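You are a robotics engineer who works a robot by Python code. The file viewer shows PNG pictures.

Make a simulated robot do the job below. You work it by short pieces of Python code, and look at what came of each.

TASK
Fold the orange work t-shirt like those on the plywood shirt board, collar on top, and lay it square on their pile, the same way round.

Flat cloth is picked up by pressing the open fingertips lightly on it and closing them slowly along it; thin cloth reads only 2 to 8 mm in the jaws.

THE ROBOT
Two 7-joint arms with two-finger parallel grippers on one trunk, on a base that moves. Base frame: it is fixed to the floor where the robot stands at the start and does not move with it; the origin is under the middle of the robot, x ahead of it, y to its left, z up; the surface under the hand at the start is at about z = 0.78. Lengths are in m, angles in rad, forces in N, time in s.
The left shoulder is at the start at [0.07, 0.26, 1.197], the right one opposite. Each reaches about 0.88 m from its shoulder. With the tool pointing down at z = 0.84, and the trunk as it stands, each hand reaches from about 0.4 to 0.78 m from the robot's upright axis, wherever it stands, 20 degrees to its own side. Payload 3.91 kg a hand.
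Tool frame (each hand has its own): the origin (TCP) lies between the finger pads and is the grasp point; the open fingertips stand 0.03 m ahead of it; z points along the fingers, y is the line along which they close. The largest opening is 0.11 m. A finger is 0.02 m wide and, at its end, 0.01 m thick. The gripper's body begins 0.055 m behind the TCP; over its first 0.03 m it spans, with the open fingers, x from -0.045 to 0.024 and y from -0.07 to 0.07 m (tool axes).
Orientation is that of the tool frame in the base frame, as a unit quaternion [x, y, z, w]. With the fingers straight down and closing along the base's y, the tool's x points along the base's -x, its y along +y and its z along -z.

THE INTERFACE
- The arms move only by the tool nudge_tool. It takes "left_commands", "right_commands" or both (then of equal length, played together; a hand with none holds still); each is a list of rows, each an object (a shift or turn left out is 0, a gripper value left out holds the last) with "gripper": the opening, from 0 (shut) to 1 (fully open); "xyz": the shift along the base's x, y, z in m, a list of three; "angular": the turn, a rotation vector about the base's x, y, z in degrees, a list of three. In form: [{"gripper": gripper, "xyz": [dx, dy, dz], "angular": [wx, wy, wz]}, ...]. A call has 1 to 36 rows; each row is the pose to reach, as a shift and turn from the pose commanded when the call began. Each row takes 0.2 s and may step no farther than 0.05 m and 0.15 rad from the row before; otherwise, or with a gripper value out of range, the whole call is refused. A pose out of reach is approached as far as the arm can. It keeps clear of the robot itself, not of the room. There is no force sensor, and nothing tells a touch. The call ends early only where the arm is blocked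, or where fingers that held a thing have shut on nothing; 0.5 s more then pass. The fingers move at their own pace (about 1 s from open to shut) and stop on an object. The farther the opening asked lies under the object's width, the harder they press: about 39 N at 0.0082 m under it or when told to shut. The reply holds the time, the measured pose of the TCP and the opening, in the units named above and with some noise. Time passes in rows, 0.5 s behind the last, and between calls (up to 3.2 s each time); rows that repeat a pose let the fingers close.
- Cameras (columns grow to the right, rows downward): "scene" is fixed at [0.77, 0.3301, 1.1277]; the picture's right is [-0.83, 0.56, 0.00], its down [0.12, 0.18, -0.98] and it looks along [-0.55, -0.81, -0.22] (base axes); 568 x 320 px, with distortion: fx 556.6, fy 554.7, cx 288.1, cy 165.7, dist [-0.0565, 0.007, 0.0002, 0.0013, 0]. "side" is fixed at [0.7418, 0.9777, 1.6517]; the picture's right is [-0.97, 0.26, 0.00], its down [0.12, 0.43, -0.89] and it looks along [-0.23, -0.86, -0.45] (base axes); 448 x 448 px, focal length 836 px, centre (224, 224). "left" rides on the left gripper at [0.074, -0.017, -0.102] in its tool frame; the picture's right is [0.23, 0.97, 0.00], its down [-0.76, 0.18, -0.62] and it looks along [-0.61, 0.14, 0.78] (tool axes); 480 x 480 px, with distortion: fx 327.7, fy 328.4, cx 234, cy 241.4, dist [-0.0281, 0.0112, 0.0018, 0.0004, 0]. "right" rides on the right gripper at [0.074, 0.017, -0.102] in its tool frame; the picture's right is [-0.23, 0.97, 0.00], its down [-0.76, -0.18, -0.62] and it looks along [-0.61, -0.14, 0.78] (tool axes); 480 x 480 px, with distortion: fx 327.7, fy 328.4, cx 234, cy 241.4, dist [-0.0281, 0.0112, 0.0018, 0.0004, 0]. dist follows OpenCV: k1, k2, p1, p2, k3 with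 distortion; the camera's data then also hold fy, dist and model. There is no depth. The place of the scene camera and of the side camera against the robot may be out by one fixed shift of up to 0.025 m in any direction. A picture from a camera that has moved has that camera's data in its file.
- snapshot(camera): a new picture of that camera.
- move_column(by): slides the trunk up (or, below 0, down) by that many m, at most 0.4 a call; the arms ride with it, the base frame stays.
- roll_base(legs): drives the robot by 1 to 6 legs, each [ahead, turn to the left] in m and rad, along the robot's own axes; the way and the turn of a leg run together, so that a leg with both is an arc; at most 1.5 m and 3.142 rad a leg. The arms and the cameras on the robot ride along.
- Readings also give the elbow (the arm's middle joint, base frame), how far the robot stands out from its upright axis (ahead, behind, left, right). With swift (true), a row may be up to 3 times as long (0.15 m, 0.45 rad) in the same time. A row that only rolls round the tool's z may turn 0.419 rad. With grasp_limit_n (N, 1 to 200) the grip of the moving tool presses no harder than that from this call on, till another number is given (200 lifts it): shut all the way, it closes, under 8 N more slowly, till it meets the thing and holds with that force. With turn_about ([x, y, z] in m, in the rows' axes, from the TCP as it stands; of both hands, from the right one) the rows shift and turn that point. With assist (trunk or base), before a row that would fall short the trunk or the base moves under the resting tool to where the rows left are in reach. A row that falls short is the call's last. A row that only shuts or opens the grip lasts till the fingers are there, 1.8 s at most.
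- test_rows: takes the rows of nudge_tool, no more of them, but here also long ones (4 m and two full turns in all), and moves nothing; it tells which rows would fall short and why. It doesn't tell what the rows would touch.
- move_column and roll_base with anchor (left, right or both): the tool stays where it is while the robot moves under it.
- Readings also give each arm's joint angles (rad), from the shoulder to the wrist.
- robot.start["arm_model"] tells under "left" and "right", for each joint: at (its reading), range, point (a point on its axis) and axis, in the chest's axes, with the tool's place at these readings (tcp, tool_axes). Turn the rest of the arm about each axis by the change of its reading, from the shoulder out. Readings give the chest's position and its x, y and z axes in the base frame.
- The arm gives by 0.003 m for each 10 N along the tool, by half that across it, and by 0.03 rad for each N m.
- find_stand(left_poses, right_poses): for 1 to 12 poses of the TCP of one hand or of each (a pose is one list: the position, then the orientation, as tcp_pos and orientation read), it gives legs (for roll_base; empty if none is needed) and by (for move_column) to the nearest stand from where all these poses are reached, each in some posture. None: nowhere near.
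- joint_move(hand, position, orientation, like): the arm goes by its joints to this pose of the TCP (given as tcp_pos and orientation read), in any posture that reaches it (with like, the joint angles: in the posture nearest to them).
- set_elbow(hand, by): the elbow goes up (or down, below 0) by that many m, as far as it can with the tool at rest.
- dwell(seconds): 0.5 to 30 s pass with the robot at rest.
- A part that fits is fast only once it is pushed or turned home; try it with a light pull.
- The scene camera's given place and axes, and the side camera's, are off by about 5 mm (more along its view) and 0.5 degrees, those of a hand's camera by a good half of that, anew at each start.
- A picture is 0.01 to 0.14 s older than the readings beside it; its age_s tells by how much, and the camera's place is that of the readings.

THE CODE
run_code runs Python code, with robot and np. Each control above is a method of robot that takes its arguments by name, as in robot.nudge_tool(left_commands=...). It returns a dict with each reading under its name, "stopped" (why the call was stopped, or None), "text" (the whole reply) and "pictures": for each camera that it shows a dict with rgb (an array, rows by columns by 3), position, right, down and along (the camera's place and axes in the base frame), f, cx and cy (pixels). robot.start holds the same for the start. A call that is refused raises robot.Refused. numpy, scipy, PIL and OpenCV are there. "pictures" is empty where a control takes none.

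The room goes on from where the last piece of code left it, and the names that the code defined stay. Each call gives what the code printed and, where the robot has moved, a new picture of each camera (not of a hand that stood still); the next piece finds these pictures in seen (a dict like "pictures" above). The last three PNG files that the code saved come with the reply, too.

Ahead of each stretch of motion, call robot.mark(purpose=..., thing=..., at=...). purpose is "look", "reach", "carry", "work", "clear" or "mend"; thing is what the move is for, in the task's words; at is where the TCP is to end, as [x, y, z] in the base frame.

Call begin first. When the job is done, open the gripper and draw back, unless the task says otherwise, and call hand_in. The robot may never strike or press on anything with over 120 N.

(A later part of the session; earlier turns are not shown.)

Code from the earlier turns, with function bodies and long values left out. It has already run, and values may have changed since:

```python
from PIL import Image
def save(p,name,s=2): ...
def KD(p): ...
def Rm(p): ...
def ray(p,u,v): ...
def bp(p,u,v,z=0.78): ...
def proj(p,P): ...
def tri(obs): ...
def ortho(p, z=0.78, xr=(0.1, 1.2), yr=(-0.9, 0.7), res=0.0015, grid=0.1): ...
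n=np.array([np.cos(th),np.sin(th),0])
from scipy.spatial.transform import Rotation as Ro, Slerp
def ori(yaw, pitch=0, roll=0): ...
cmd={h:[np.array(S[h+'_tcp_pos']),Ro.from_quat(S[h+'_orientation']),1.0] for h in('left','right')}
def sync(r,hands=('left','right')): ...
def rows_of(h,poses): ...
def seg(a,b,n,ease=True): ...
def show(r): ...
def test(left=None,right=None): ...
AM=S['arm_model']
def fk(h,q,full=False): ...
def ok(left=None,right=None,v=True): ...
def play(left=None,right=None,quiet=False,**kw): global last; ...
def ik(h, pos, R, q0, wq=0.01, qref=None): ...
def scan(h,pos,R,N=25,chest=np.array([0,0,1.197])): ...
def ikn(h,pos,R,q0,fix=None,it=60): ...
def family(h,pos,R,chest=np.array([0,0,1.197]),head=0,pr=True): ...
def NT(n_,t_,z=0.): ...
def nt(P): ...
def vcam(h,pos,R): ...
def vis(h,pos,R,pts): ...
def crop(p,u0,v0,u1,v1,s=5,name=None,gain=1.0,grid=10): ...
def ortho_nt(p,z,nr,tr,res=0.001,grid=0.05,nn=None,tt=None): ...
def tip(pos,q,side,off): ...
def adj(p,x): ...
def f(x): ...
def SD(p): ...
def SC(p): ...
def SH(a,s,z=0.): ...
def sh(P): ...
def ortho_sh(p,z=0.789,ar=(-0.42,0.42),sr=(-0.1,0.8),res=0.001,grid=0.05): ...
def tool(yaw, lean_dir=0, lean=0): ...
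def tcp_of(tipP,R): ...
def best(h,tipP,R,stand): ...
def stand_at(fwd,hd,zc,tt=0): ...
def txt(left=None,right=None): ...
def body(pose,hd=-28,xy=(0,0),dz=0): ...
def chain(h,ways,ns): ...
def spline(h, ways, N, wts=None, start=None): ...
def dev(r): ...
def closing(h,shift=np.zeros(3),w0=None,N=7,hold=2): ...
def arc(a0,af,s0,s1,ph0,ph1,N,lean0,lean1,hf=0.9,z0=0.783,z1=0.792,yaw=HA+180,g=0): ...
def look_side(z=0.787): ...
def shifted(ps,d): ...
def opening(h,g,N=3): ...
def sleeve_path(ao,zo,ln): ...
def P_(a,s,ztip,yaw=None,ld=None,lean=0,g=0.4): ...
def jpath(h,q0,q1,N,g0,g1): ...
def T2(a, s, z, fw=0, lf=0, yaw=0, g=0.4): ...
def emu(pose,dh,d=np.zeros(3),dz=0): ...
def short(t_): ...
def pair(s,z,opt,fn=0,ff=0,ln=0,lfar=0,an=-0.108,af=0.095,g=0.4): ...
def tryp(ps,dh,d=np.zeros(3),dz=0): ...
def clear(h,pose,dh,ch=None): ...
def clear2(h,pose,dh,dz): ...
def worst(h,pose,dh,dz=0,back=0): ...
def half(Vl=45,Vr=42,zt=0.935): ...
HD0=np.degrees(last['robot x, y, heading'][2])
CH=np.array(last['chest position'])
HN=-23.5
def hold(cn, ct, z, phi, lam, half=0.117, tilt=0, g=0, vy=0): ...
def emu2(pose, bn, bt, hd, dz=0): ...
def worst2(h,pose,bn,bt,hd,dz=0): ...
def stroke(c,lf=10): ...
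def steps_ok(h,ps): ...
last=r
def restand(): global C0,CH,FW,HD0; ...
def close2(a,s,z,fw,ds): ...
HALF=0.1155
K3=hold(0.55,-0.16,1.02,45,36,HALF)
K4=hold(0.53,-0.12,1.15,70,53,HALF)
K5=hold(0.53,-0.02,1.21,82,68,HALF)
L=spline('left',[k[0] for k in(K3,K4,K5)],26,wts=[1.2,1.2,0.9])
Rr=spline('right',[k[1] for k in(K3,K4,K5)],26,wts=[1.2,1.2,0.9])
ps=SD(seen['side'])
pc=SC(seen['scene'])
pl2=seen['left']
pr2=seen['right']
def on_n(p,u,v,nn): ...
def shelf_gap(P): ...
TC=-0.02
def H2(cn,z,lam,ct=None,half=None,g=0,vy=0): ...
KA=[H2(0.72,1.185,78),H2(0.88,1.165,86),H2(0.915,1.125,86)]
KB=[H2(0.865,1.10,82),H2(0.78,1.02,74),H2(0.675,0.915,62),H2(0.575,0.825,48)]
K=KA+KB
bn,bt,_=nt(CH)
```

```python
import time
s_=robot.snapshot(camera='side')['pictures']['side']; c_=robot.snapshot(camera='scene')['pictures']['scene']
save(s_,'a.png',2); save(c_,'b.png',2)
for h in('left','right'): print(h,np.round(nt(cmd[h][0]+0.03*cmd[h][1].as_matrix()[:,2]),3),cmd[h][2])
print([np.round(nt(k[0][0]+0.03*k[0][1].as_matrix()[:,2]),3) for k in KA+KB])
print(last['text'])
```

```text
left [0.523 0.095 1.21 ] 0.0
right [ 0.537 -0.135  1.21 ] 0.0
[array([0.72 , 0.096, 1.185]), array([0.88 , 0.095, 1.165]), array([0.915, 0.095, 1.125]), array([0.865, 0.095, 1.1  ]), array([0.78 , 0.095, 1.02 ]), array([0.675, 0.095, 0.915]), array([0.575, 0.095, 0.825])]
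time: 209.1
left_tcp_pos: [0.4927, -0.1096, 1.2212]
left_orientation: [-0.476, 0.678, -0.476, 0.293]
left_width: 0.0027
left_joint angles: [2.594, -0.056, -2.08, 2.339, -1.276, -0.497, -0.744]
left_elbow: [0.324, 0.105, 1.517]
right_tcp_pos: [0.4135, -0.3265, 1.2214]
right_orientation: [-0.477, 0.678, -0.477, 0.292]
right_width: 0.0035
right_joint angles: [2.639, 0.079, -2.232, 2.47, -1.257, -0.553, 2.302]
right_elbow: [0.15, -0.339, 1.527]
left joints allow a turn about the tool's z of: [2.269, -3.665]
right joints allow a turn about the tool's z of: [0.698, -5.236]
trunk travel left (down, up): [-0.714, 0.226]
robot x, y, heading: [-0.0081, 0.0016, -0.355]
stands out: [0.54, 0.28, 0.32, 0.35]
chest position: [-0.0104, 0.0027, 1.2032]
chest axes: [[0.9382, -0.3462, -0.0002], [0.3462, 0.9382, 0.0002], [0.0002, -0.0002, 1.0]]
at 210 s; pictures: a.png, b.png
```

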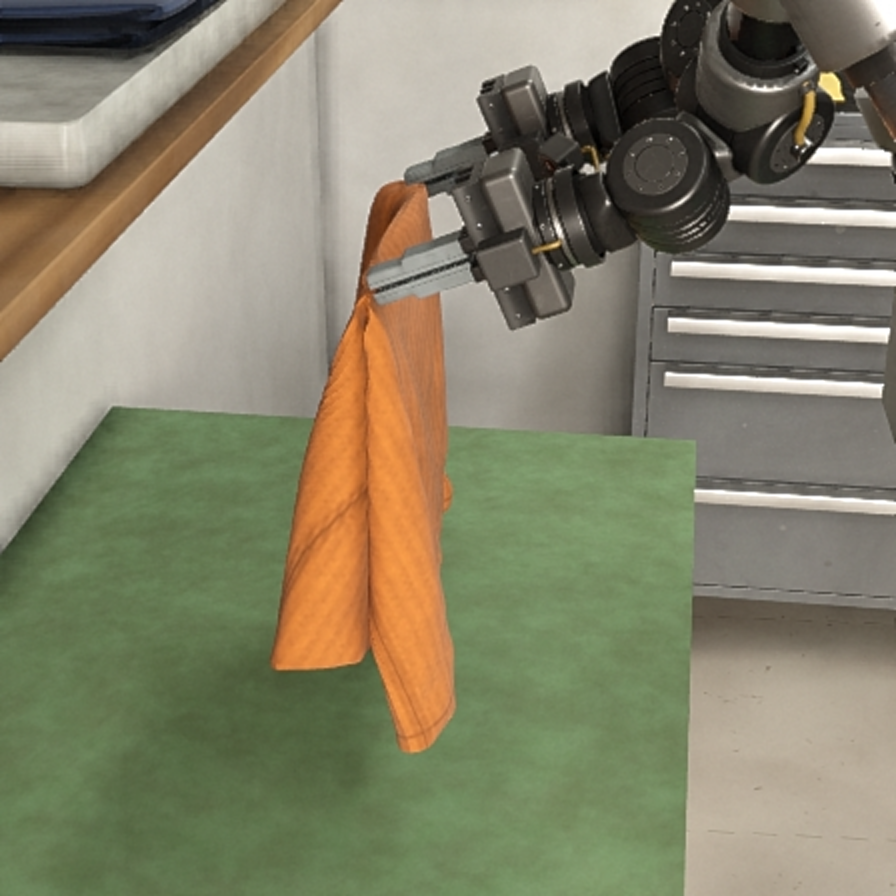

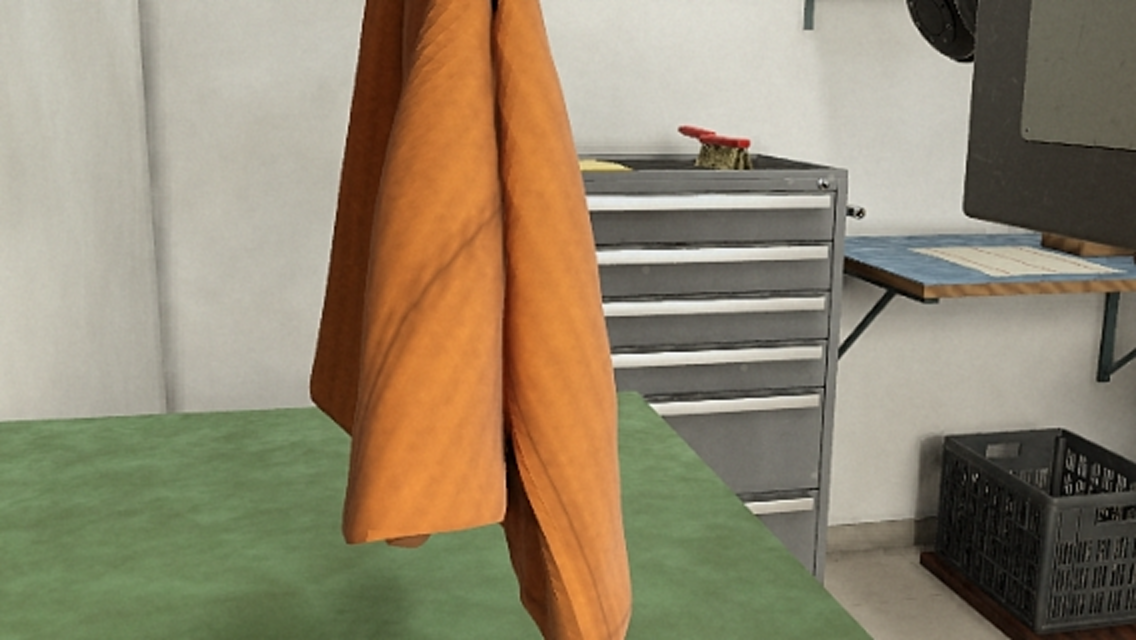

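```python
pl=spline('left',[k[0] for k in KA],18);pr=spline('right',[k[1] for k in KA],18)
print(steps_ok('left',pl),steps_ok('right',pr),short(txt(pl,pr)))
if steps_ok('left',pl) and steps_ok('right',pr) and ok(pl,pr):
    robot.mark(purpose='mend',thing='orange work t-shirt',at=[float(x) for x in KB[-1][0][0]])
    r=play(pl,pr,quiet=True);dev(r);print(r['stopped'],r['left_joint angles'],r['right_joint angles'],r['left_elbow'],r['right_elbow'])
```

```text
True True OK
every row is in reach
left dev mm [ 1.  -0.3 -0.7] rot [ 0.3 -0.  -0. ] w 0.0027 tip [0.3149 0.0904 1.1243]
right dev mm [ 0.6 -0.5 -0.3] rot [ 0.2 -0.1 -0.2] w 0.0035 tip [0.3328 0.3211 1.1247]
None [1.653, -0.108, -2.208, 0.588, -0.178, -0.529, -2.405] [1.73, 0.216, -2.175, 0.976, -0.133, -0.714, 0.681] [0.473, 0.032, 1.216] [0.295, -0.447, 1.246]
at 215 s; pictures: scene, right, left, side
```

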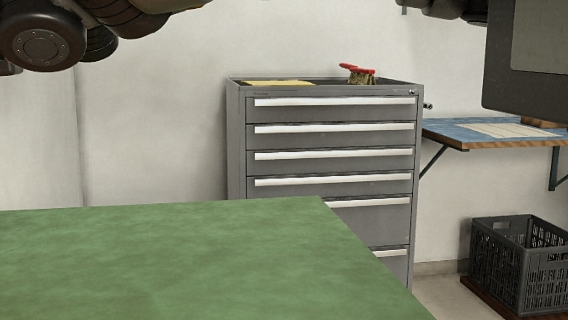

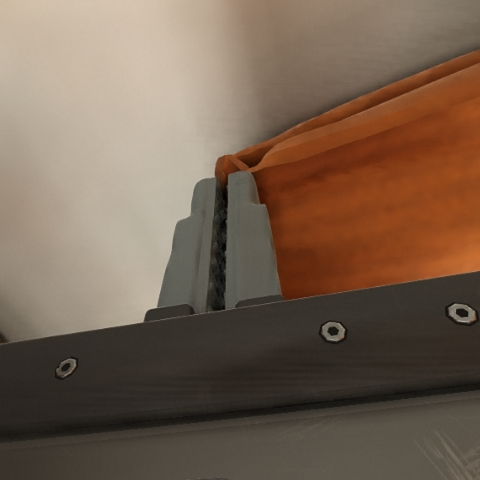

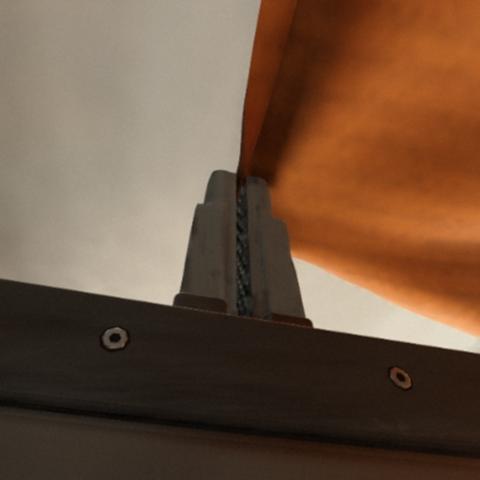

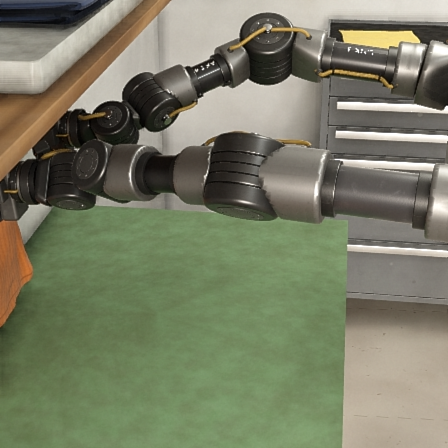

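```python
KB1=[H2(0.86,1.115,82),H2(0.80,1.075,76),H2(0.73,0.995,69)]
pl=spline('left',[k[0] for k in KB1],12);pr=spline('right',[k[1] for k in KB1],12)
print(steps_ok('left',pl),steps_ok('right',pr),short(txt(pl,pr)))
if steps_ok('left',pl) and steps_ok('right',pr) and ok(pl,pr):
    r=play(pl,pr,quiet=True);dev(r);print(r['stopped'],r['left_joint angles'],r['right_joint angles'],r['left_elbow'],r['right_elbow'])
```

```text
True True OK
every row is in reach
left dev mm [ 0.6 -0.2 -0.6] rot [ 0.1 -0.1 -0.2] w 0.0024 tip [0.1301 0.105  0.9945]
right dev mm [-0.2 -0.3  0.3] rot [ 0.2  0.1 -0.1] w 0.0035 tip [0.1475 0.3358 0.9952]
None [1.674, 0.185, -1.998, 1.566, -0.688, -1.044, -2.082] [1.641, 0.463, -1.929, 1.751, -0.7, -1.131, 0.99] [0.513, 0.132, 1.23] [0.245, -0.521, 1.217]
at 218 s; pictures: scene, right, left, side
```

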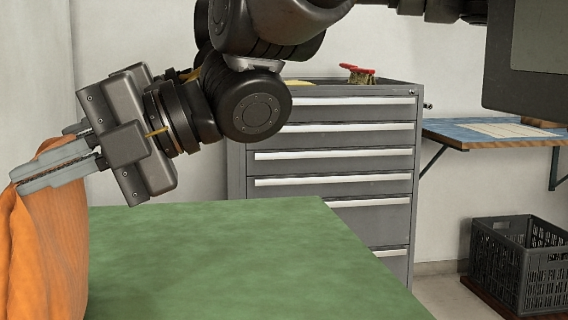

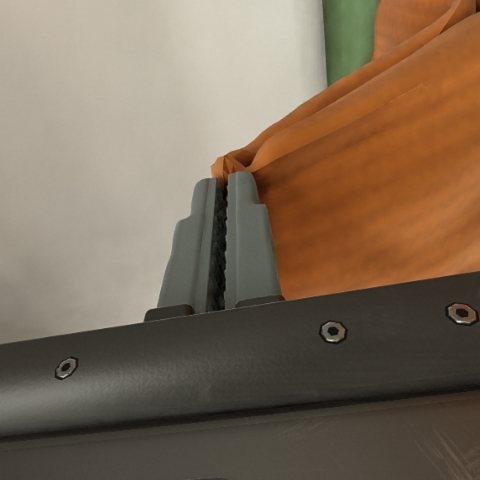

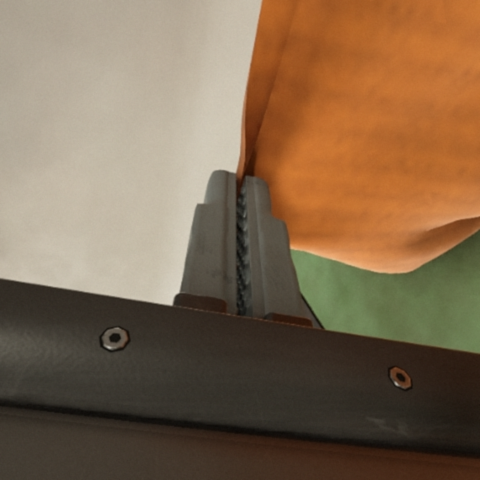

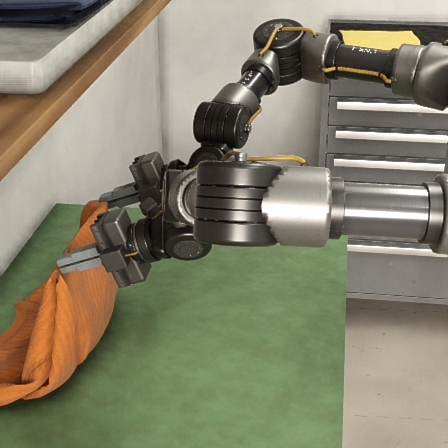

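```python
KB2=[H2(0.655,0.905,60),H2(0.565,0.825,48)]
pl=spline('left',[k[0] for k in KB2],12);pr=spline('right',[k[1] for k in KB2],12)
print(steps_ok('left',pl),steps_ok('right',pr),short(txt(pl,pr)))
if steps_ok('left',pl) and steps_ok('right',pr) and ok(pl,pr):
    r=play(pl,pr,quiet=True);dev(r);print(r['stopped'],r['left_joint angles'],r['right_joint angles'],r['left_elbow'],r['right_elbow'])
    s_=robot.snapshot(camera='side')['pictures']['side'];crop(s_,0,220,260,448,4,'b.png')
```

```text
True True OK
every row is in reach
left dev mm [1.2 0.2 0. ] rot [ 0.2 -0.1 -0. ] w 0.0024 tip [-0.034   0.1172  0.825 ]
right dev mm [ 0.9 -0.4 -0.3] rot [ 0.   0.1 -0.2] w 0.0035 tip [-0.0159  0.3484  0.8247]
None [1.318, 0.194, -1.801, 1.798, -1.309, -1.141, -1.634] [1.347, 0.379, -1.868, 1.962, -1.398, -1.169, 1.702] [0.501, 0.138, 1.103] [0.256, -0.492, 1.115]
at 222 s; pictures: scene, right, left, side, b.png
```

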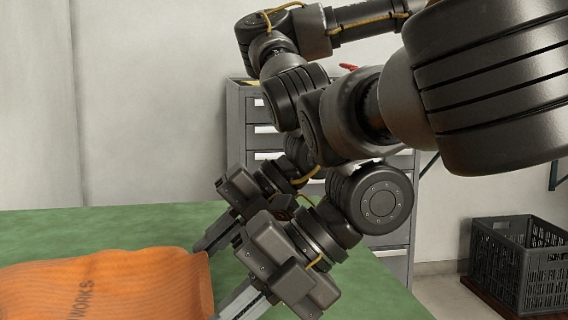

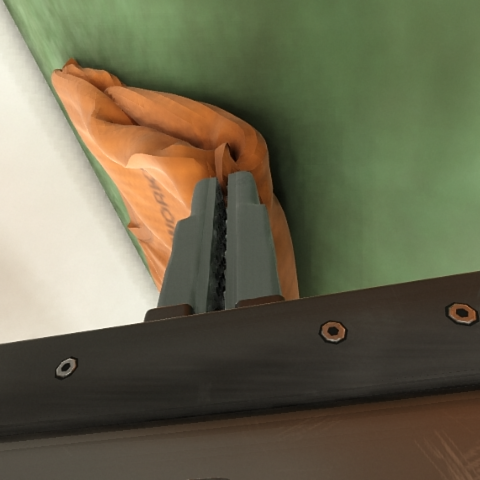

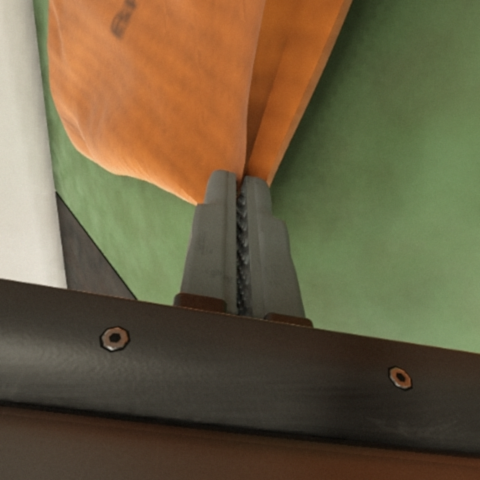

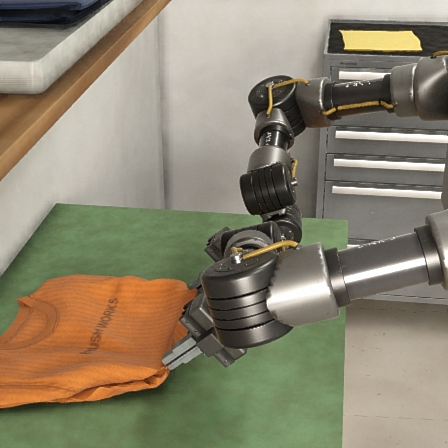

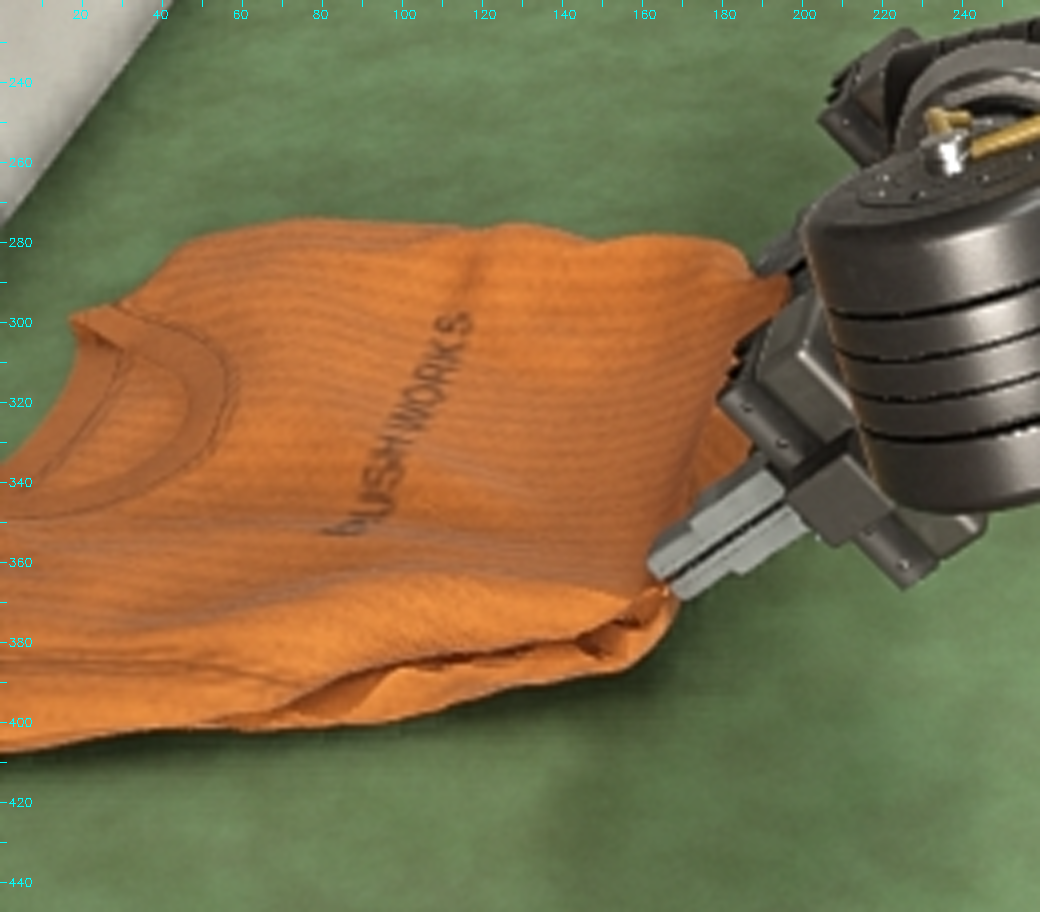

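```python
s_=robot.snapshot(camera='side')['pictures']['side']
Image.fromarray(ortho_nt(SD(s_),0.805,(0.45,0.98),(-0.3,0.3),0.0007)).save('a.png')
pr_=robot.snapshot(camera='right')['pictures']['right'];pl_=robot.snapshot(camera='left')['pictures']['left']
crop(pr_,30,40,330,320,3,'b.png');crop(pl_,20,0,380,260,3,'c.png')
```

```text
at 223 s; pictures: a.png, b.png, c.png
```

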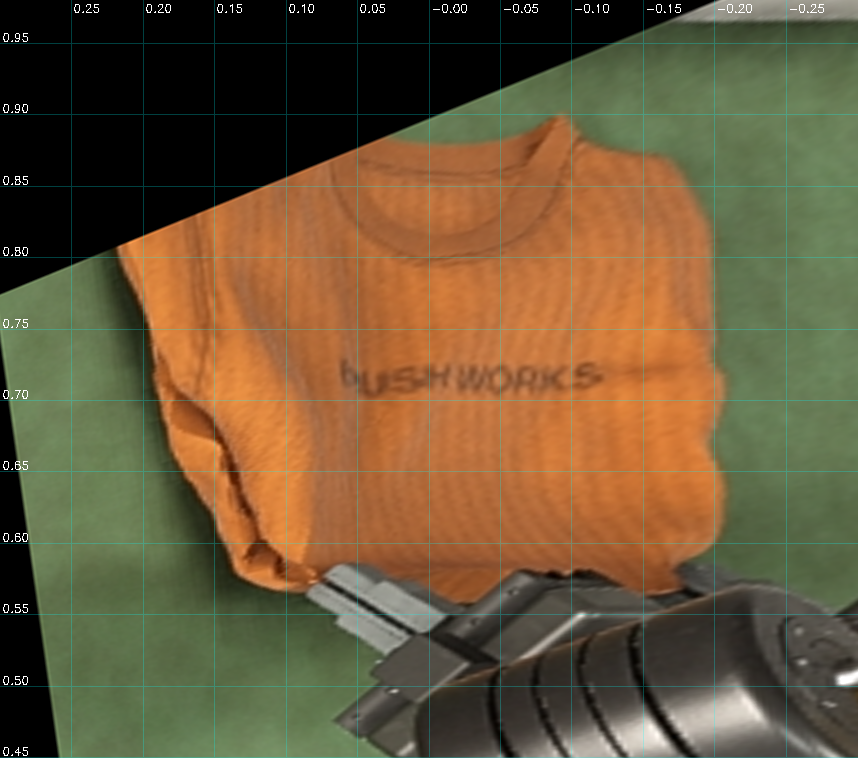

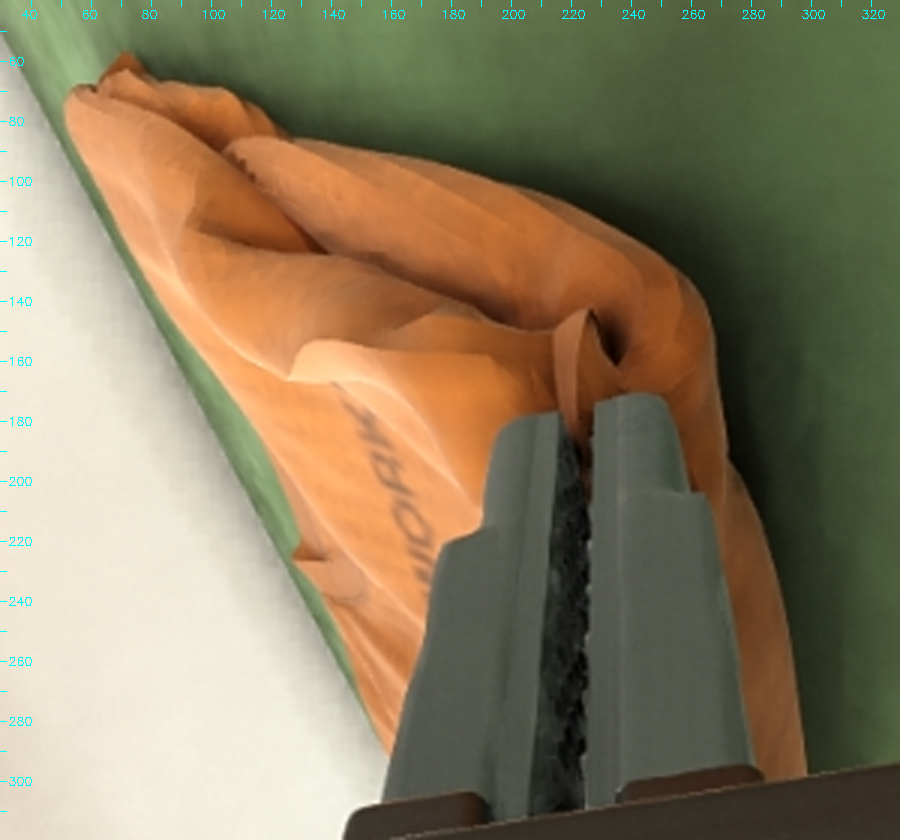

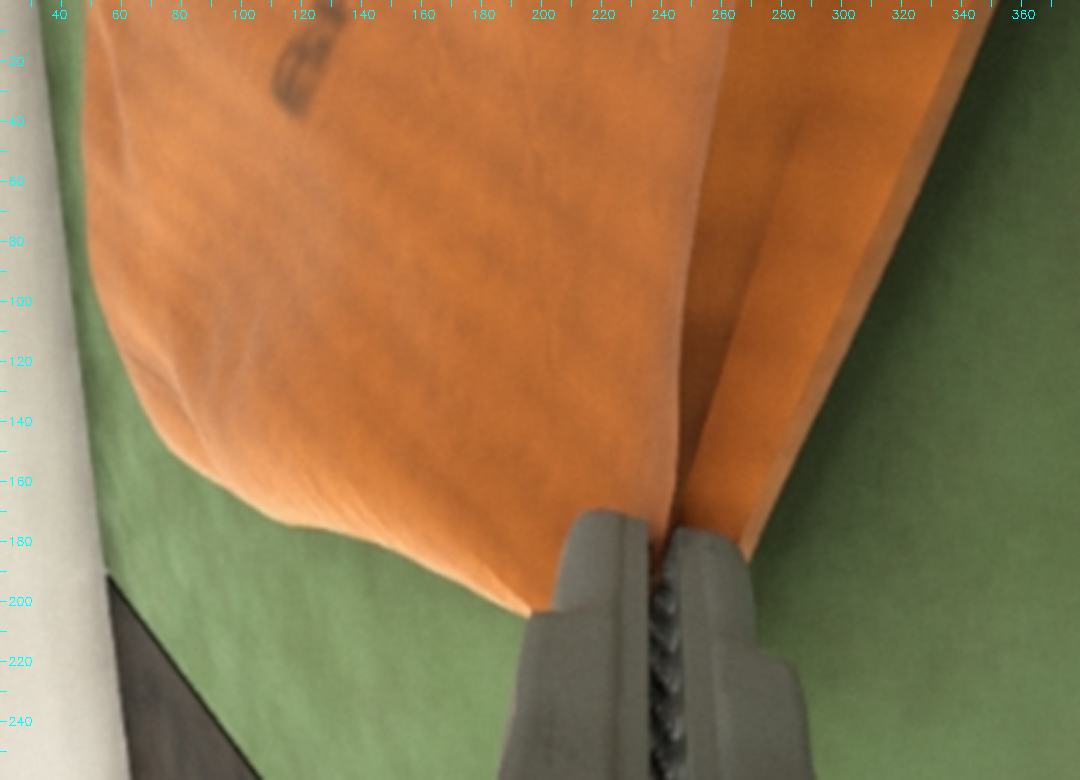

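```python
sd=SD(s_)
for nm,u,v,z in[('hem R corner',72,58,0.795),('hem R',105,69,0.785),('shoulder R',54,70,0.815),('shoulder R',54,70,0.825),('collar tip R',128,224,0.80)]:
    print(nm,z,np.round(nt(bp(pr_,u,v,z)),3))
X,e=tri([(pr_,128,224),(sd,17.5,299)]);print('collar tip R',np.round(nt(X),3),e)
X,e=tri([(pr_,54,70),(sd,50,280)]);print('shoulder R',np.round(nt(X),3),e)
X,e=tri([(pl_,119,30),(sd,83,352)]);print('B',np.round(nt(X),3),e)
```

```text
hem R corner 0.795 [ 0.802 -0.191  0.795]
hem R 0.785 [ 0.763 -0.178  0.785]
shoulder R 0.815 [ 0.799 -0.187  0.815]
shoulder R 0.825 [ 0.759 -0.189  0.825]
collar tip R 0.8 [0.883 0.024 0.8  ]
collar tip R [ 0.853 -0.008  0.832] [array([-21.2,   0.7]), array([ 5.1, 13.7])]
shoulder R [ 0.868 -0.182  0.797] [array([0.8, 0.1]), array([-0.1, -0.4])]
B [0.721 0.063 0.806] [array([-3.6, -2.5]), array([0.6, 1.3])]
at 223 s; pictures: none, as the robot has not moved
```

```python
def G(nn,tt,z,lean,g,yaw=0,side=0):
    # fingertips at (nn,tt,z), closing along the table (yaw 0), camera on the far side, fingers lean toward the wall
    R=Ro.from_euler('z',yaw,degrees=True)*Ro.from_rotvec(n*np.radians(side))*tool(HN+180,HN,lean)
    return (tcp_of(NT(nn,tt,z),R),R,g)
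def fam(h,pose,bn,bt,hd,dz=0):
    ch=NT(bn,bt,CH[2]+dz);f=family(h,pose[0],pose[1],ch,HN+hd,pr=False)
    if not f: return 'none'
    b=max(f,key=lambda x:x[2]);return '%d sol, best margin %.2f q %s shelf %d'%(len(f),b[2],np.round(b[0],1),worst2(h,pose,bn,bt,hd,dz))
restand()
for bn in(-0.011,0.05,0.10,0.15):
    for lean in(15,25,35,45):
        print(bn,lean,'L',fam('left',G(0.85,0.11,0.80,lean,0.4),bn,0,3.3),'| R',fam('right',G(0.85,-0.14,0.80,lean,0.4),bn,0,3.3))
print()
for bn in(-0.1,-0.18,-0.25):
    for lean in(50,70,90):
        print(bn,lean,'L',fam('left',G(0.22,0.11,0.80,lean,0.4),bn,0,3.3),'| R',fam('right',G(0.22,-0.14,0.80,lean,0.4),bn,0,3.3))
```

```text
stand [-0.011 -0.002  1.204] 3.2
-0.011 15 L none | R none
-0.011 25 L none | R none
-0.011 35 L none | R none
-0.011 45 L none | R 9 sol, best margin 0.47 q [ 1.1  0.1 -0.9  0.5 -0.3 -0.6 -2. ] shelf 217
0.05 15 L none | R none
0.05 25 L none | R 7 sol, best margin 0.34 q [ 1.4 -0.  -2.1  0.4 -0.8  0.2 -0.9] shelf 151
0.05 35 L 5 sol, best margin 0.30 q [ 1.1 -0.1 -0.9  0.4 -0.5 -0.8 -2. ] shelf 198 | R 9 sol, best margin 0.62 q [ 1.2  0.2 -1.3  0.8 -0.8 -0.6 -1.3] shelf 127
0.05 45 L 9 sol, best margin 0.44 q [ 1.1  0.  -1.3  0.7 -0.5 -0.7 -1.6] shelf 173 | R 9 sol, best margin 0.72 q [ 1.1  0.3 -1.3  1.  -0.5 -0.8 -1.4] shelf 129
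0.1 15 L none | R 9 sol, best margin 0.44 q [ 1.5  0.  -2.1  0.6 -1.   0.2 -0.8] shelf 111
0.1 25 L 9 sol, best margin 0.35 q [ 1.2 -0.1 -0.9  0.6 -0.9 -0.9 -1.7] shelf 130 | R 9 sol, best margin 0.55 q [ 1.5  0.2 -1.9  0.9 -0.9 -0.2 -0.8] shelf 89
0.1 35 L 9 sol, best margin 0.48 q [ 1.2  0.1 -1.3  0.9 -0.8 -0.7 -1.3] shelf 115 | R 9 sol, best margin 0.67 q [ 1.4  0.3 -1.9  1.2 -0.8 -0.5 -0.7] shelf 86
0.1 45 L 9 sol, best margin 0.57 q [ 1.1  0.2 -1.3  1.1 -0.5 -0.9 -1.4] shelf 118 | R 9 sol, best margin 0.81 q [ 1.1  0.4 -1.3  1.3 -0.6 -0.9 -1.3] shelf 96
0.15 15 L 9 sol, best margin 0.32 q [ 1.4 -0.1 -1.9  0.6 -1.1 -0.  -0.8] shelf 98 | R 9 sol, best margin 0.47 q [ 1.6  0.2 -2.1  1.1 -0.9  0.  -0.6] shelf 69
0.15 25 L 9 sol, best margin 0.45 q [ 1.5  0.1 -1.9  1.  -1.  -0.3 -0.7] shelf 81 | R 9 sol, best margin 0.50 q [ 1.5  0.3 -1.9  1.3 -1.  -0.4 -0.6] shelf 62
0.15 35 L 9 sol, best margin 0.56 q [ 1.3  0.2 -1.7  1.2 -0.9 -0.6 -0.8] shelf 80 | R 9 sol, best margin 0.61 q [ 1.4  0.4 -1.9  1.4 -0.9 -0.6 -0.6] shelf 67
0.15 45 L 9 sol, best margin 0.66 q [ 1.   0.3 -1.3  1.3 -0.6 -1.  -1.3] shelf 92 | R 9 sol, best margin 0.83 q [ 0.9  0.5 -1.1  1.5 -0.6 -1.1 -1.4] shelf 83

-0.1 50 L 9 sol, best margin -1.48 q [ 0.8 -0.3 -2.5  2.4 -2.9 -0.5  2.3] shelf -999 | R 9 sol, best margin -1.65 q [ 0.7 -0.1 -2.5  2.6 -3.1 -0.3  2.5] shelf -999
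-0.1 70 L 9 sol, best margin -0.37 q [ 1.   0.  -2.5  2.2 -0.3 -2.4 -0.5] shelf -999 | R 9 sol, best margin -0.47 q [ 0.9  0.2 -2.5  2.3 -0.3 -2.5 -0.4] shelf -999
-0.1 90 L 9 sol, best margin -0.61 q [ 0.8  0.  -2.5  2.  -0.5 -2.6 -0.2] shelf -999 | R 9 sol, best margin -0.70 q [ 0.8  0.1 -2.5  2.  -0.5 -2.7 -0.2] shelf -999
-0.18 50 L 9 sol, best margin -1.04 q [ 1.2 -0.3 -2.5  2.2 -2.5 -0.9  2. ] shelf -999 | R 9 sol, best margin -1.42 q [ 1.  -0.1 -2.5  2.4 -2.9 -0.7  2.4] shelf -999
-0.18 70 L 9 sol, best margin -0.12 q [ 1.2  0.  -2.5  2.1 -0.2 -2.1 -0.5] shelf -999 | R 9 sol, best margin -0.22 q [ 1.1  0.2 -2.5  2.2 -0.3 -2.2 -0.4] shelf -999
-0.18 90 L 9 sol, best margin -0.39 q [ 1.   0.  -2.5  1.9 -0.5 -2.4 -0.2] shelf -999 | R 9 sol, best margin -0.49 q [ 1.   0.2 -2.5  2.  -0.5 -2.5 -0.1] shelf -999
-0.25 50 L 9 sol, best margin -0.30 q [ 1.5 -0.3 -2.5  2.1 -1.8 -1.   1.3] shelf -999 | R 9 sol, best margin -0.89 q [ 1.3 -0.1 -2.5  2.2 -2.4 -1.1  1.9] shelf -999
-0.25 70 L 9 sol, best margin 0.09 q [ 1.2  0.2 -2.3  2.  -0.5 -1.9 -0.4] shelf 431 | R 9 sol, best margin 0.01 q [ 1.3  0.2 -2.5  2.1 -0.3 -2.  -0.4] shelf 417
-0.25 90 L 9 sol, best margin -0.19 q [ 1.1  0.  -2.5  1.8 -0.5 -2.2 -0.2] shelf -999 | R 9 sol, best margin -0.29 q [ 1.1  0.2 -2.5  1.9 -0.5 -2.3 -0.1] shelf -999
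at 223 s; pictures: none, as the robot has not moved
```

```python
def fam2(h,pose,bn,bt,hd,dz=0):
    ch=NT(bn,bt,CH[2]+dz);f=family(h,pose[0],pose[1],ch,HN+hd,pr=False)
    if not f: return 'none'
    b=max(f,key=lambda x:x[2]);return '%.2f %s'%(b[2],np.round(b[0],1))
for bn in(-0.15,-0.22,-0.30):
  for dz in(0,-0.15,-0.3):
    for lean in(20,45,70,90):
        print(bn,dz,lean,'L',fam2('left',G(0.22,0.11,0.80,lean,0.4),bn,0,3.3,dz),'| R',fam2('right',G(0.22,-0.14,0.80,lean,0.4),bn,0,3.3,dz))
print(AM['left']['range'])
```

```text
-0.15 0 20 L 0.23 [ 1.7 -0.1 -2.3  2.3 -1.2 -0.6  0.7] | R 0.08 [ 1.6  0.  -2.3  2.4 -1.4 -0.8  0.9]
-0.15 0 45 L -0.93 [ 1.2 -0.4 -2.5  2.4 -2.4 -0.8  2. ] | R -1.33 [ 1.  -0.2 -2.5  2.5 -2.8 -0.6  2.4]
-0.15 0 70 L -0.21 [ 1.1  0.  -2.5  2.2 -0.2 -2.2 -0.5] | R -0.32 [ 1.1  0.2 -2.5  2.3 -0.3 -2.3 -0.4]
-0.15 0 90 L -0.47 [ 1.   0.  -2.5  1.9 -0.5 -2.5 -0.2] | R -0.57 [ 0.9  0.2 -2.5  2.  -0.5 -2.6 -0.2]
-0.15 -0.15 20 L 0.03 [ 2.5 -0.3 -2.5  2.5 -0.4 -0.3  0.7] | R -0.13 [ 2.4 -0.1 -2.5  2.6 -0.6 -0.5  0.8]
-0.15 -0.15 45 L -0.34 [ 2.  -0.7 -2.3  2.8 -1.7 -0.6  2. ] | R -0.85 [ 1.3 -0.8 -2.5  3.4 -2.2  0.2  2.9]
-0.15 -0.15 70 L -1.27 [ 3.3 -1.7 -1.5  2.7 -1.4 -0.5  2.7] | R -1.50 [ 3.2 -1.9 -1.5  2.8 -1.5 -0.4 -3.1]
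-0.15 -0.15 90 L -0.54 [ 0.3  0.2 -1.1  2.4 -1.8 -2.6 -0.7] | R -0.54 [ 0.1  0.3 -0.9  2.6 -1.9 -2.6 -0.7]
-0.15 -0.3 20 L 0.07 [ 2.8 -0.  -2.3  2.4 -0.4  0.2  0.6] | R -0.07 [ 2.9  0.  -2.5  2.6 -0.4  0.1  0.6]
-0.15 -0.3 45 L -0.17 [ 3.1 -0.4 -2.3  2.7 -0.4 -0.4  1. ] | R -0.32 [ 3.1 -0.4 -2.5  2.8 -0.3 -0.5  0.9]
-0.15 -0.3 70 L -0.67 [ 2.3 -1.1 -1.9  3.2 -1.8  0.1  2.7] | R -0.92 [ 3.7 -1.3 -2.5  3.   0.6 -1.1  0.8]
-0.15 -0.3 90 L -1.24 [ 4.1 -1.6 -1.9  3.   1.7 -1.8 -0.2] | R -1.36 [ 4.  -1.8 -2.1  3.1  1.4 -1.8  0.3]
-0.22 0 20 L 0.27 [ 1.7 -0.  -2.3  2.1 -1.  -0.5  0.4] | R 0.27 [ 1.7  0.2 -2.3  2.2 -1.1 -0.6  0.4]
-0.22 0 45 L -0.24 [ 1.5 -0.3 -2.5  2.2 -1.7 -1.   1.4] | R -0.82 [ 1.3 -0.1 -2.5  2.3 -2.3 -1.   1.9]
-0.22 0 70 L 0.01 [ 1.3  0.1 -2.5  2.1 -0.2 -2.  -0.5] | R -0.09 [ 1.2  0.2 -2.5  2.2 -0.3 -2.1 -0.4]
-0.22 0 90 L -0.28 [ 1.1  0.  -2.5  1.9 -0.5 -2.3 -0.2] | R -0.38 [ 1.1  0.2 -2.5  1.9 -0.5 -2.4 -0.1]
-0.22 -0.15 20 L 0.24 [ 2.1  0.1 -2.1  2.3 -1.  -0.2  0.5] | R 0.08 [ 2.2  0.2 -2.3  2.4 -0.9 -0.3  0.5]
-0.22 -0.15 45 L 0.01 [ 2.1 -0.4 -2.3  2.5 -1.4 -0.7  1.3] | R -0.22 [ 1.9 -0.4 -2.5  2.7 -1.7 -0.8  1.9]
-0.22 -0.15 70 L -1.29 [ 1.3 -0.4 -2.5  2.6 -2.8 -0.4  2.3] | R -1.52 [ 1.1 -0.2 -2.5  2.9 -3.  -0.   2.5]
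-0.22 -0.15 90 L -0.40 [ 0.5  0.2 -1.1  2.3 -1.7 -2.4 -0.5] | R -0.39 [ 0.3  0.3 -0.9  2.5 -1.8 -2.4 -0.6]
-0.22 -0.3 20 L 0.28 [ 2.4  0.2 -1.9  2.2 -1.1  0.2  0.4] | R 0.13 [ 2.7  0.3 -2.3  2.4 -0.8  0.2  0.4]
-0.22 -0.3 45 L 0.00 [ 2.9 -0.4 -2.5  2.5 -0.3 -0.4  0.7] | R -0.16 [ 2.8 -0.2 -2.5  2.7 -0.6 -0.5  0.8]
-0.22 -0.3 70 L -0.40 [ 2.4 -0.8 -2.3  2.8 -1.7 -0.6  2.2] | R -1.10 [ 1.8 -0.9 -1.7  3.6 -1.7  0.8  3. ]
-0.22 -0.3 90 L -1.23 [ 1.5 -0.7 -2.5  2.9 -2.7  0.2  2.5] | R -1.56 [ 3.5 -2.  -1.7  2.9 -1.6 -0.5 -3. ]
-0.3 0 20 L 0.41 [ 1.6  0.1 -2.1  1.8 -1.1 -0.4  0. ] | R 0.38 [ 1.6  0.4 -2.1  2.  -1.1 -0.5  0. ]
-0.3 0 45 L 0.33 [ 0.6  0.3 -0.9  2.  -1.1 -1.6 -1.1] | R 0.07 [ 1.6  0.  -2.5  2.1 -1.3 -1.1  0.8]
-0.3 0 70 L 0.25 [ 1.3  0.1 -2.3  1.9 -0.5 -1.8 -0.4] | R 0.16 [ 1.3  0.3 -2.3  2.  -0.6 -1.8 -0.3]
-0.3 0 90 L -0.05 [ 1.2 -0.  -2.5  1.7 -0.6 -2.1 -0.1] | R -0.15 [ 1.2  0.2 -2.5  1.8 -0.6 -2.2 -0. ]
-0.3 -0.15 20 L 0.43 [ 2.   0.1 -2.1  2.  -1.  -0.1  0.2] | R 0.34 [ 2.   0.4 -2.1  2.1 -1.1 -0.2  0.2]
-0.3 -0.15 45 L 0.27 [ 2.  -0.1 -2.3  2.2 -1.2 -0.7  0.7] | R 0.08 [ 2.   0.1 -2.3  2.4 -1.4 -0.8  0.9]
-0.3 -0.15 70 L -0.95 [ 1.6 -0.4 -2.5  2.3 -2.4 -0.9  2. ] | R -1.37 [ 1.4 -0.1 -2.5  2.5 -2.8 -0.7  2.3]
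-0.3 -0.15 90 L -0.11 [ 1.6  0.  -2.5  2.2 -0.1 -2.1 -0.5] | R -0.22 [ 1.5  0.2 -2.5  2.3 -0.3 -2.2 -0.4]
-0.3 -0.3 20 L 0.47 [ 2.4  0.2 -2.1  2.  -1.   0.3  0.1] | R 0.39 [ 2.4  0.4 -2.1  2.1 -1.1  0.2  0.2]
-0.3 -0.3 45 L 0.24 [ 2.4  0.1 -2.1  2.3 -1.1 -0.3  0.5] | R 0.08 [ 2.5  0.2 -2.3  2.4 -1.  -0.4  0.6]
-0.3 -0.3 70 L -0.19 [ 2.5 -0.6 -2.5  2.5 -1.2 -0.8  1.4] | R -0.51 [ 2.2 -0.4 -2.5  2.7 -2.  -0.7  2. ]
-0.3 -0.3 90 L -1.22 [ 1.7 -0.4 -2.5  2.5 -2.7 -0.5  2.3] | R -1.48 [ 1.5 -0.2 -2.5  2.8 -2.9 -0.1  2.5]
[[-1.15192, 2.96706], [-0.40143, 2.56563], [-2.56563, 2.56563], [0.03491, 2.51327], [-1.46608, 1.46608], [-2.00713, 2.00713], [-3.00197, 3.00197]]
at 223 s; pictures: none, as the robot has not moved
```

```python
K1=H2(0.558,0.809,48)
K2=H2(0.556,0.809,48,g=0.03/0.11)
K3=H2(0.525,0.85,46,g=0.035/0.11)
K4=[G(0.60,0.11,0.925,35,0.4,yaw=-35),G(0.60,-0.14,0.925,35,0.4,yaw=-35)]
K4=[(K3[i][0]*0.4+0.6*G(0.68,[0.11,-0.14][i],0.95,32,0.4)[0]+[0,0,0.02],Slerp([0,1],Ro.concatenate([K3[i][1],G(0.68,0,0.95,32,0.4)[1]]))(0.55),0.38) for i in(0,1)]
K5=[G(0.68,0.11,0.95,32,0.41),G(0.68,-0.14,0.95,32,0.41)]
P={}
for i,h in enumerate(('left','right')):
    P[h]=seg(cmd[h],K1[i],2)+[K2[i]]*3+spline(h,[K3[i],K4[i],K5[i]],19,start=K2[i])
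print(steps_ok('left',P['left']),steps_ok('right',P['right']),short(txt(P['left'],P['right'])))
if steps_ok('left',P['left']) and steps_ok('right',P['right']) and ok(P['left'],P['right']):
    robot.mark(purpose='mend',thing='orange work t-shirt',at=[float(x) for x in G(0.85,0.11,0.80,35,0.4)[0]])
    r=play(P['left'],P['right'],quiet=True);dev(r);print(r['stopped'],r['left_joint angles'],r['right_joint angles'],r['left_elbow'],r['right_elbow'])
    if not r['short']:
        r=robot.roll_base(legs=[[0.10,0.0]]);last=r;sync(r);restand();print(r['stopped'])
```

```text
True True OK
every row is in reach
left dev mm [ 0.9 -0.4 -0.1] rot [-0.1 -0.  -0.1] w 0.0446 tip [0.0795 0.0945 0.9499]
right dev mm [ 0.1 -0.6  0.4] rot [0.1 0.2 0.1] w 0.0443 tip [0.0984 0.3442 0.9503]
None [1.73, 0.155, -1.855, 1.379, -1.124, -0.311, -0.415] [1.916, 0.304, -2.189, 1.613, -0.925, -0.234, -0.223] [0.507, 0.12, 1.255] [0.265, -0.471, 1.311]
stand [0.088 0.004 1.203] 2.8
None
at 230 s; pictures: scene, right, left, side
```

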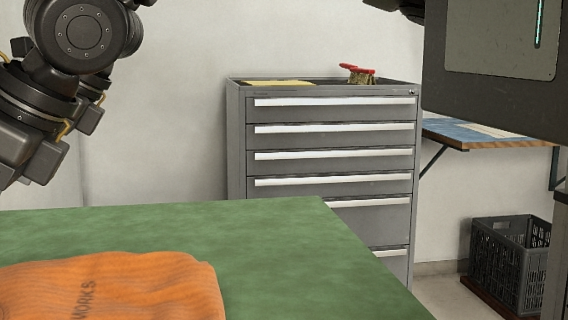

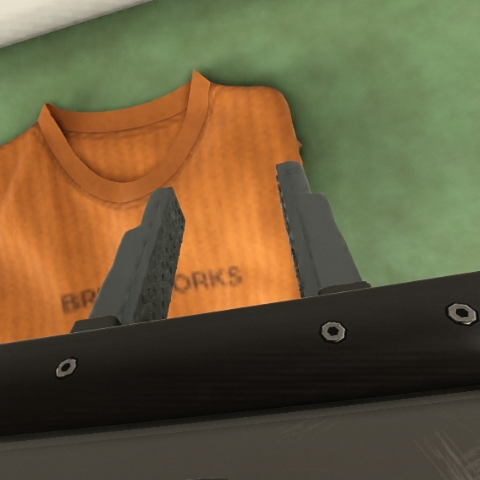

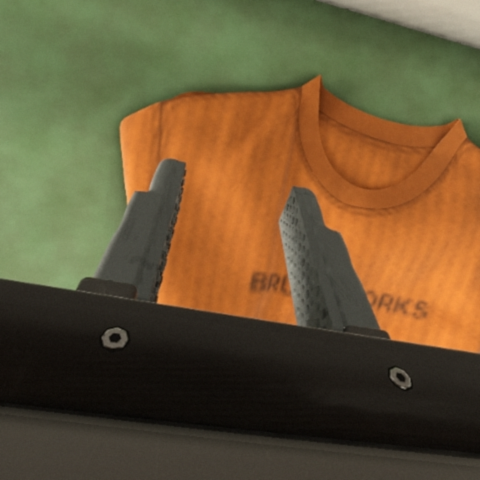

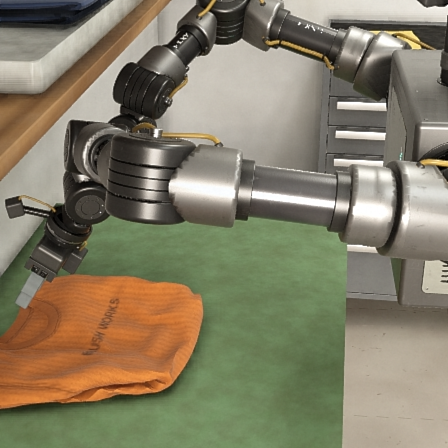

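```python
pl_=robot.snapshot(camera='left')['pictures']['left'];pr_=robot.snapshot(camera='right')['pictures']['right'];s_=robot.snapshot(camera='side')['pictures']['side']
for nm,a,b in[('collar tip L',(319,74),(46,103)),('collar tip R',(460,117),(194,69)),('B',(252,274),(63,294)),('S end',(427,316),(242,280)),('collar L base',(300,88),(38,122))]:
    X,e=tri([(pl_,*a),(pr_,*b)]);print(nm,np.round(nt(X),3),e)
A=ortho_nt(pl_,0.805,(0.6,0.98),(-0.25,0.3),0.0006);B=ortho_nt(pr_,0.805,(0.6,0.98),(-0.25,0.3),0.0006)
Image.fromarray(A).save('a.png');Image.fromarray(B).save('b.png')
Image.fromarray(ortho_nt(SD(s_),0.80,(0.45,0.98),(-0.3,0.3),0.0007)).save('c.png')
for h in('left','right'): print(h,np.round(nt(cmd[h][0]+0.03*cmd[h][1].as_matrix()[:,2]),3),cmd[h][2])
```

```text
collar tip L [0.905 0.043 0.804] [array([0., 0.]), array([-0., -0.])]
collar tip R [ 0.9   -0.104  0.805] [array([-0.3,  0.7]), array([-0.2, -0.8])]
B [0.719 0.069 0.812] [array([ 0.5, -2.9]), array([0.3, 2.7])]
S end [ 0.707 -0.111  0.818] [array([ 0.2, -1.5]), array([0.3, 1.6])]
collar L base [0.89  0.057 0.802] [array([ 0.2, -0.5]), array([0.2, 0.5])]
left [0.78  0.115 0.95 ] 0.41
right [ 0.779 -0.135  0.95 ] 0.41
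at 230 s; pictures: a.png, b.png, c.png
```

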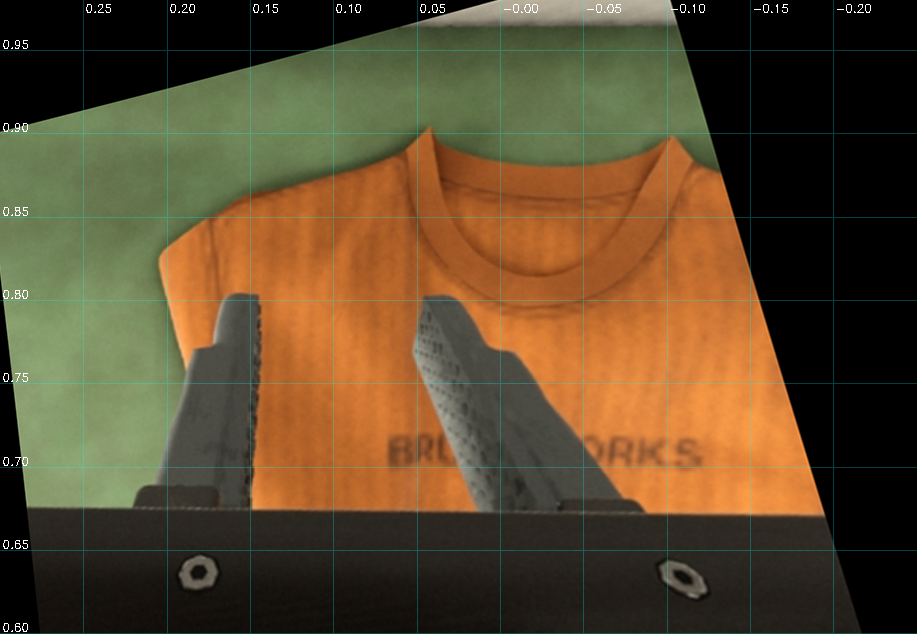

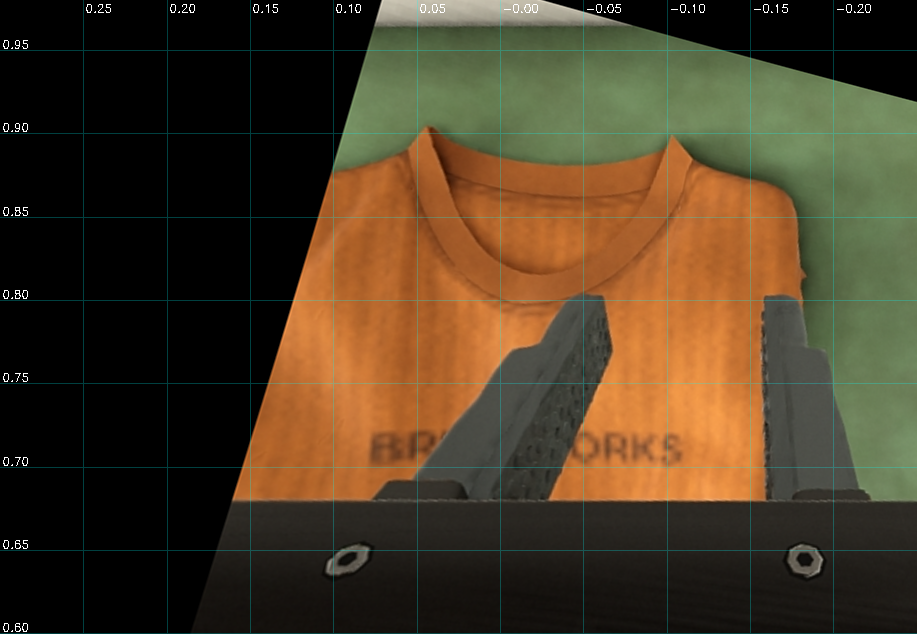

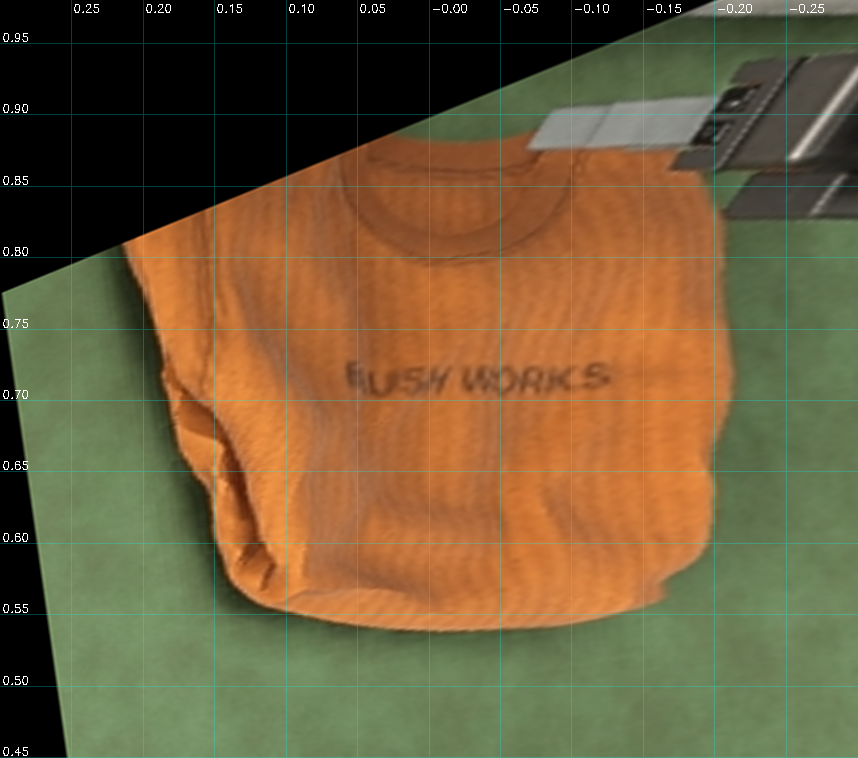

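```python
for lean in(28,33,38):
    a=G(0.866,0.10,0.786,lean,0.045/0.11);b=G(0.864,-0.155,0.788,lean,0.05/0.11)
    print(lean,short(txt(seg(cmd['left'],a,8),seg(cmd['right'],b,8))),worst2('left',a,0.088,0.004,2.8),worst2('right',b,0.088,0.004,2.8))
for nn_,z_,ln in[(0.83,0.90,40),(0.76,1.0,50),(0.68,1.06,55),(0.62,1.08,55),(0.62,1.08,45)]:
    a=G(nn_,0.10,z_,ln,0);b=G(nn_,-0.155,z_,ln,0)
    print(nn_,z_,ln,fam('left',a,0.088,0.004,2.8),'|',fam('right',b,0.088,0.004,2.8))
```

```text
28 OK 209 116
33 OK 167 112
38 OK 156 113
0.83 0.9 40 9 sol, best margin 0.50 q [ 1.6  0.1 -1.9  1.2 -0.9 -0.5 -0.6] shelf 35 | 9 sol, best margin 0.55 q [ 1.6  0.4 -1.9  1.4 -0.9 -0.5 -0.6] shelf 11
0.76 1.0 50 9 sol, best margin 0.45 q [ 1.9  0.1 -2.1  1.7 -1.  -0.6 -0. ] shelf 7 | 9 sol, best margin 0.42 q [ 1.9  0.4 -2.1  1.9 -1.1 -0.7 -0.1] shelf -8
0.68 1.06 55 9 sol, best margin 0.27 q [ 2.3 -0.1 -2.3  2.1 -1.  -0.6  0.5] shelf 30 | 9 sol, best margin 0.22 q [ 2.2  0.2 -2.3  2.3 -1.2 -0.7  0.5] shelf 6
0.62 1.08 55 9 sol, best margin 0.20 q [ 2.4 -0.2 -2.3  2.3 -1.  -0.6  0.8] shelf 62 | 9 sol, best margin -0.00 q [ 2.5 -0.  -2.5  2.5 -1.  -0.7  0.8] shelf -999
0.62 1.08 45 9 sol, best margin 0.29 q [ 2.3  0.  -2.1  2.2 -1.1 -0.3  0.5] shelf 44 | 9 sol, best margin 0.09 q [ 2.4  0.2 -2.3  2.4 -1.  -0.4  0.5] shelf 46
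at 230 s; pictures: scene, side
```

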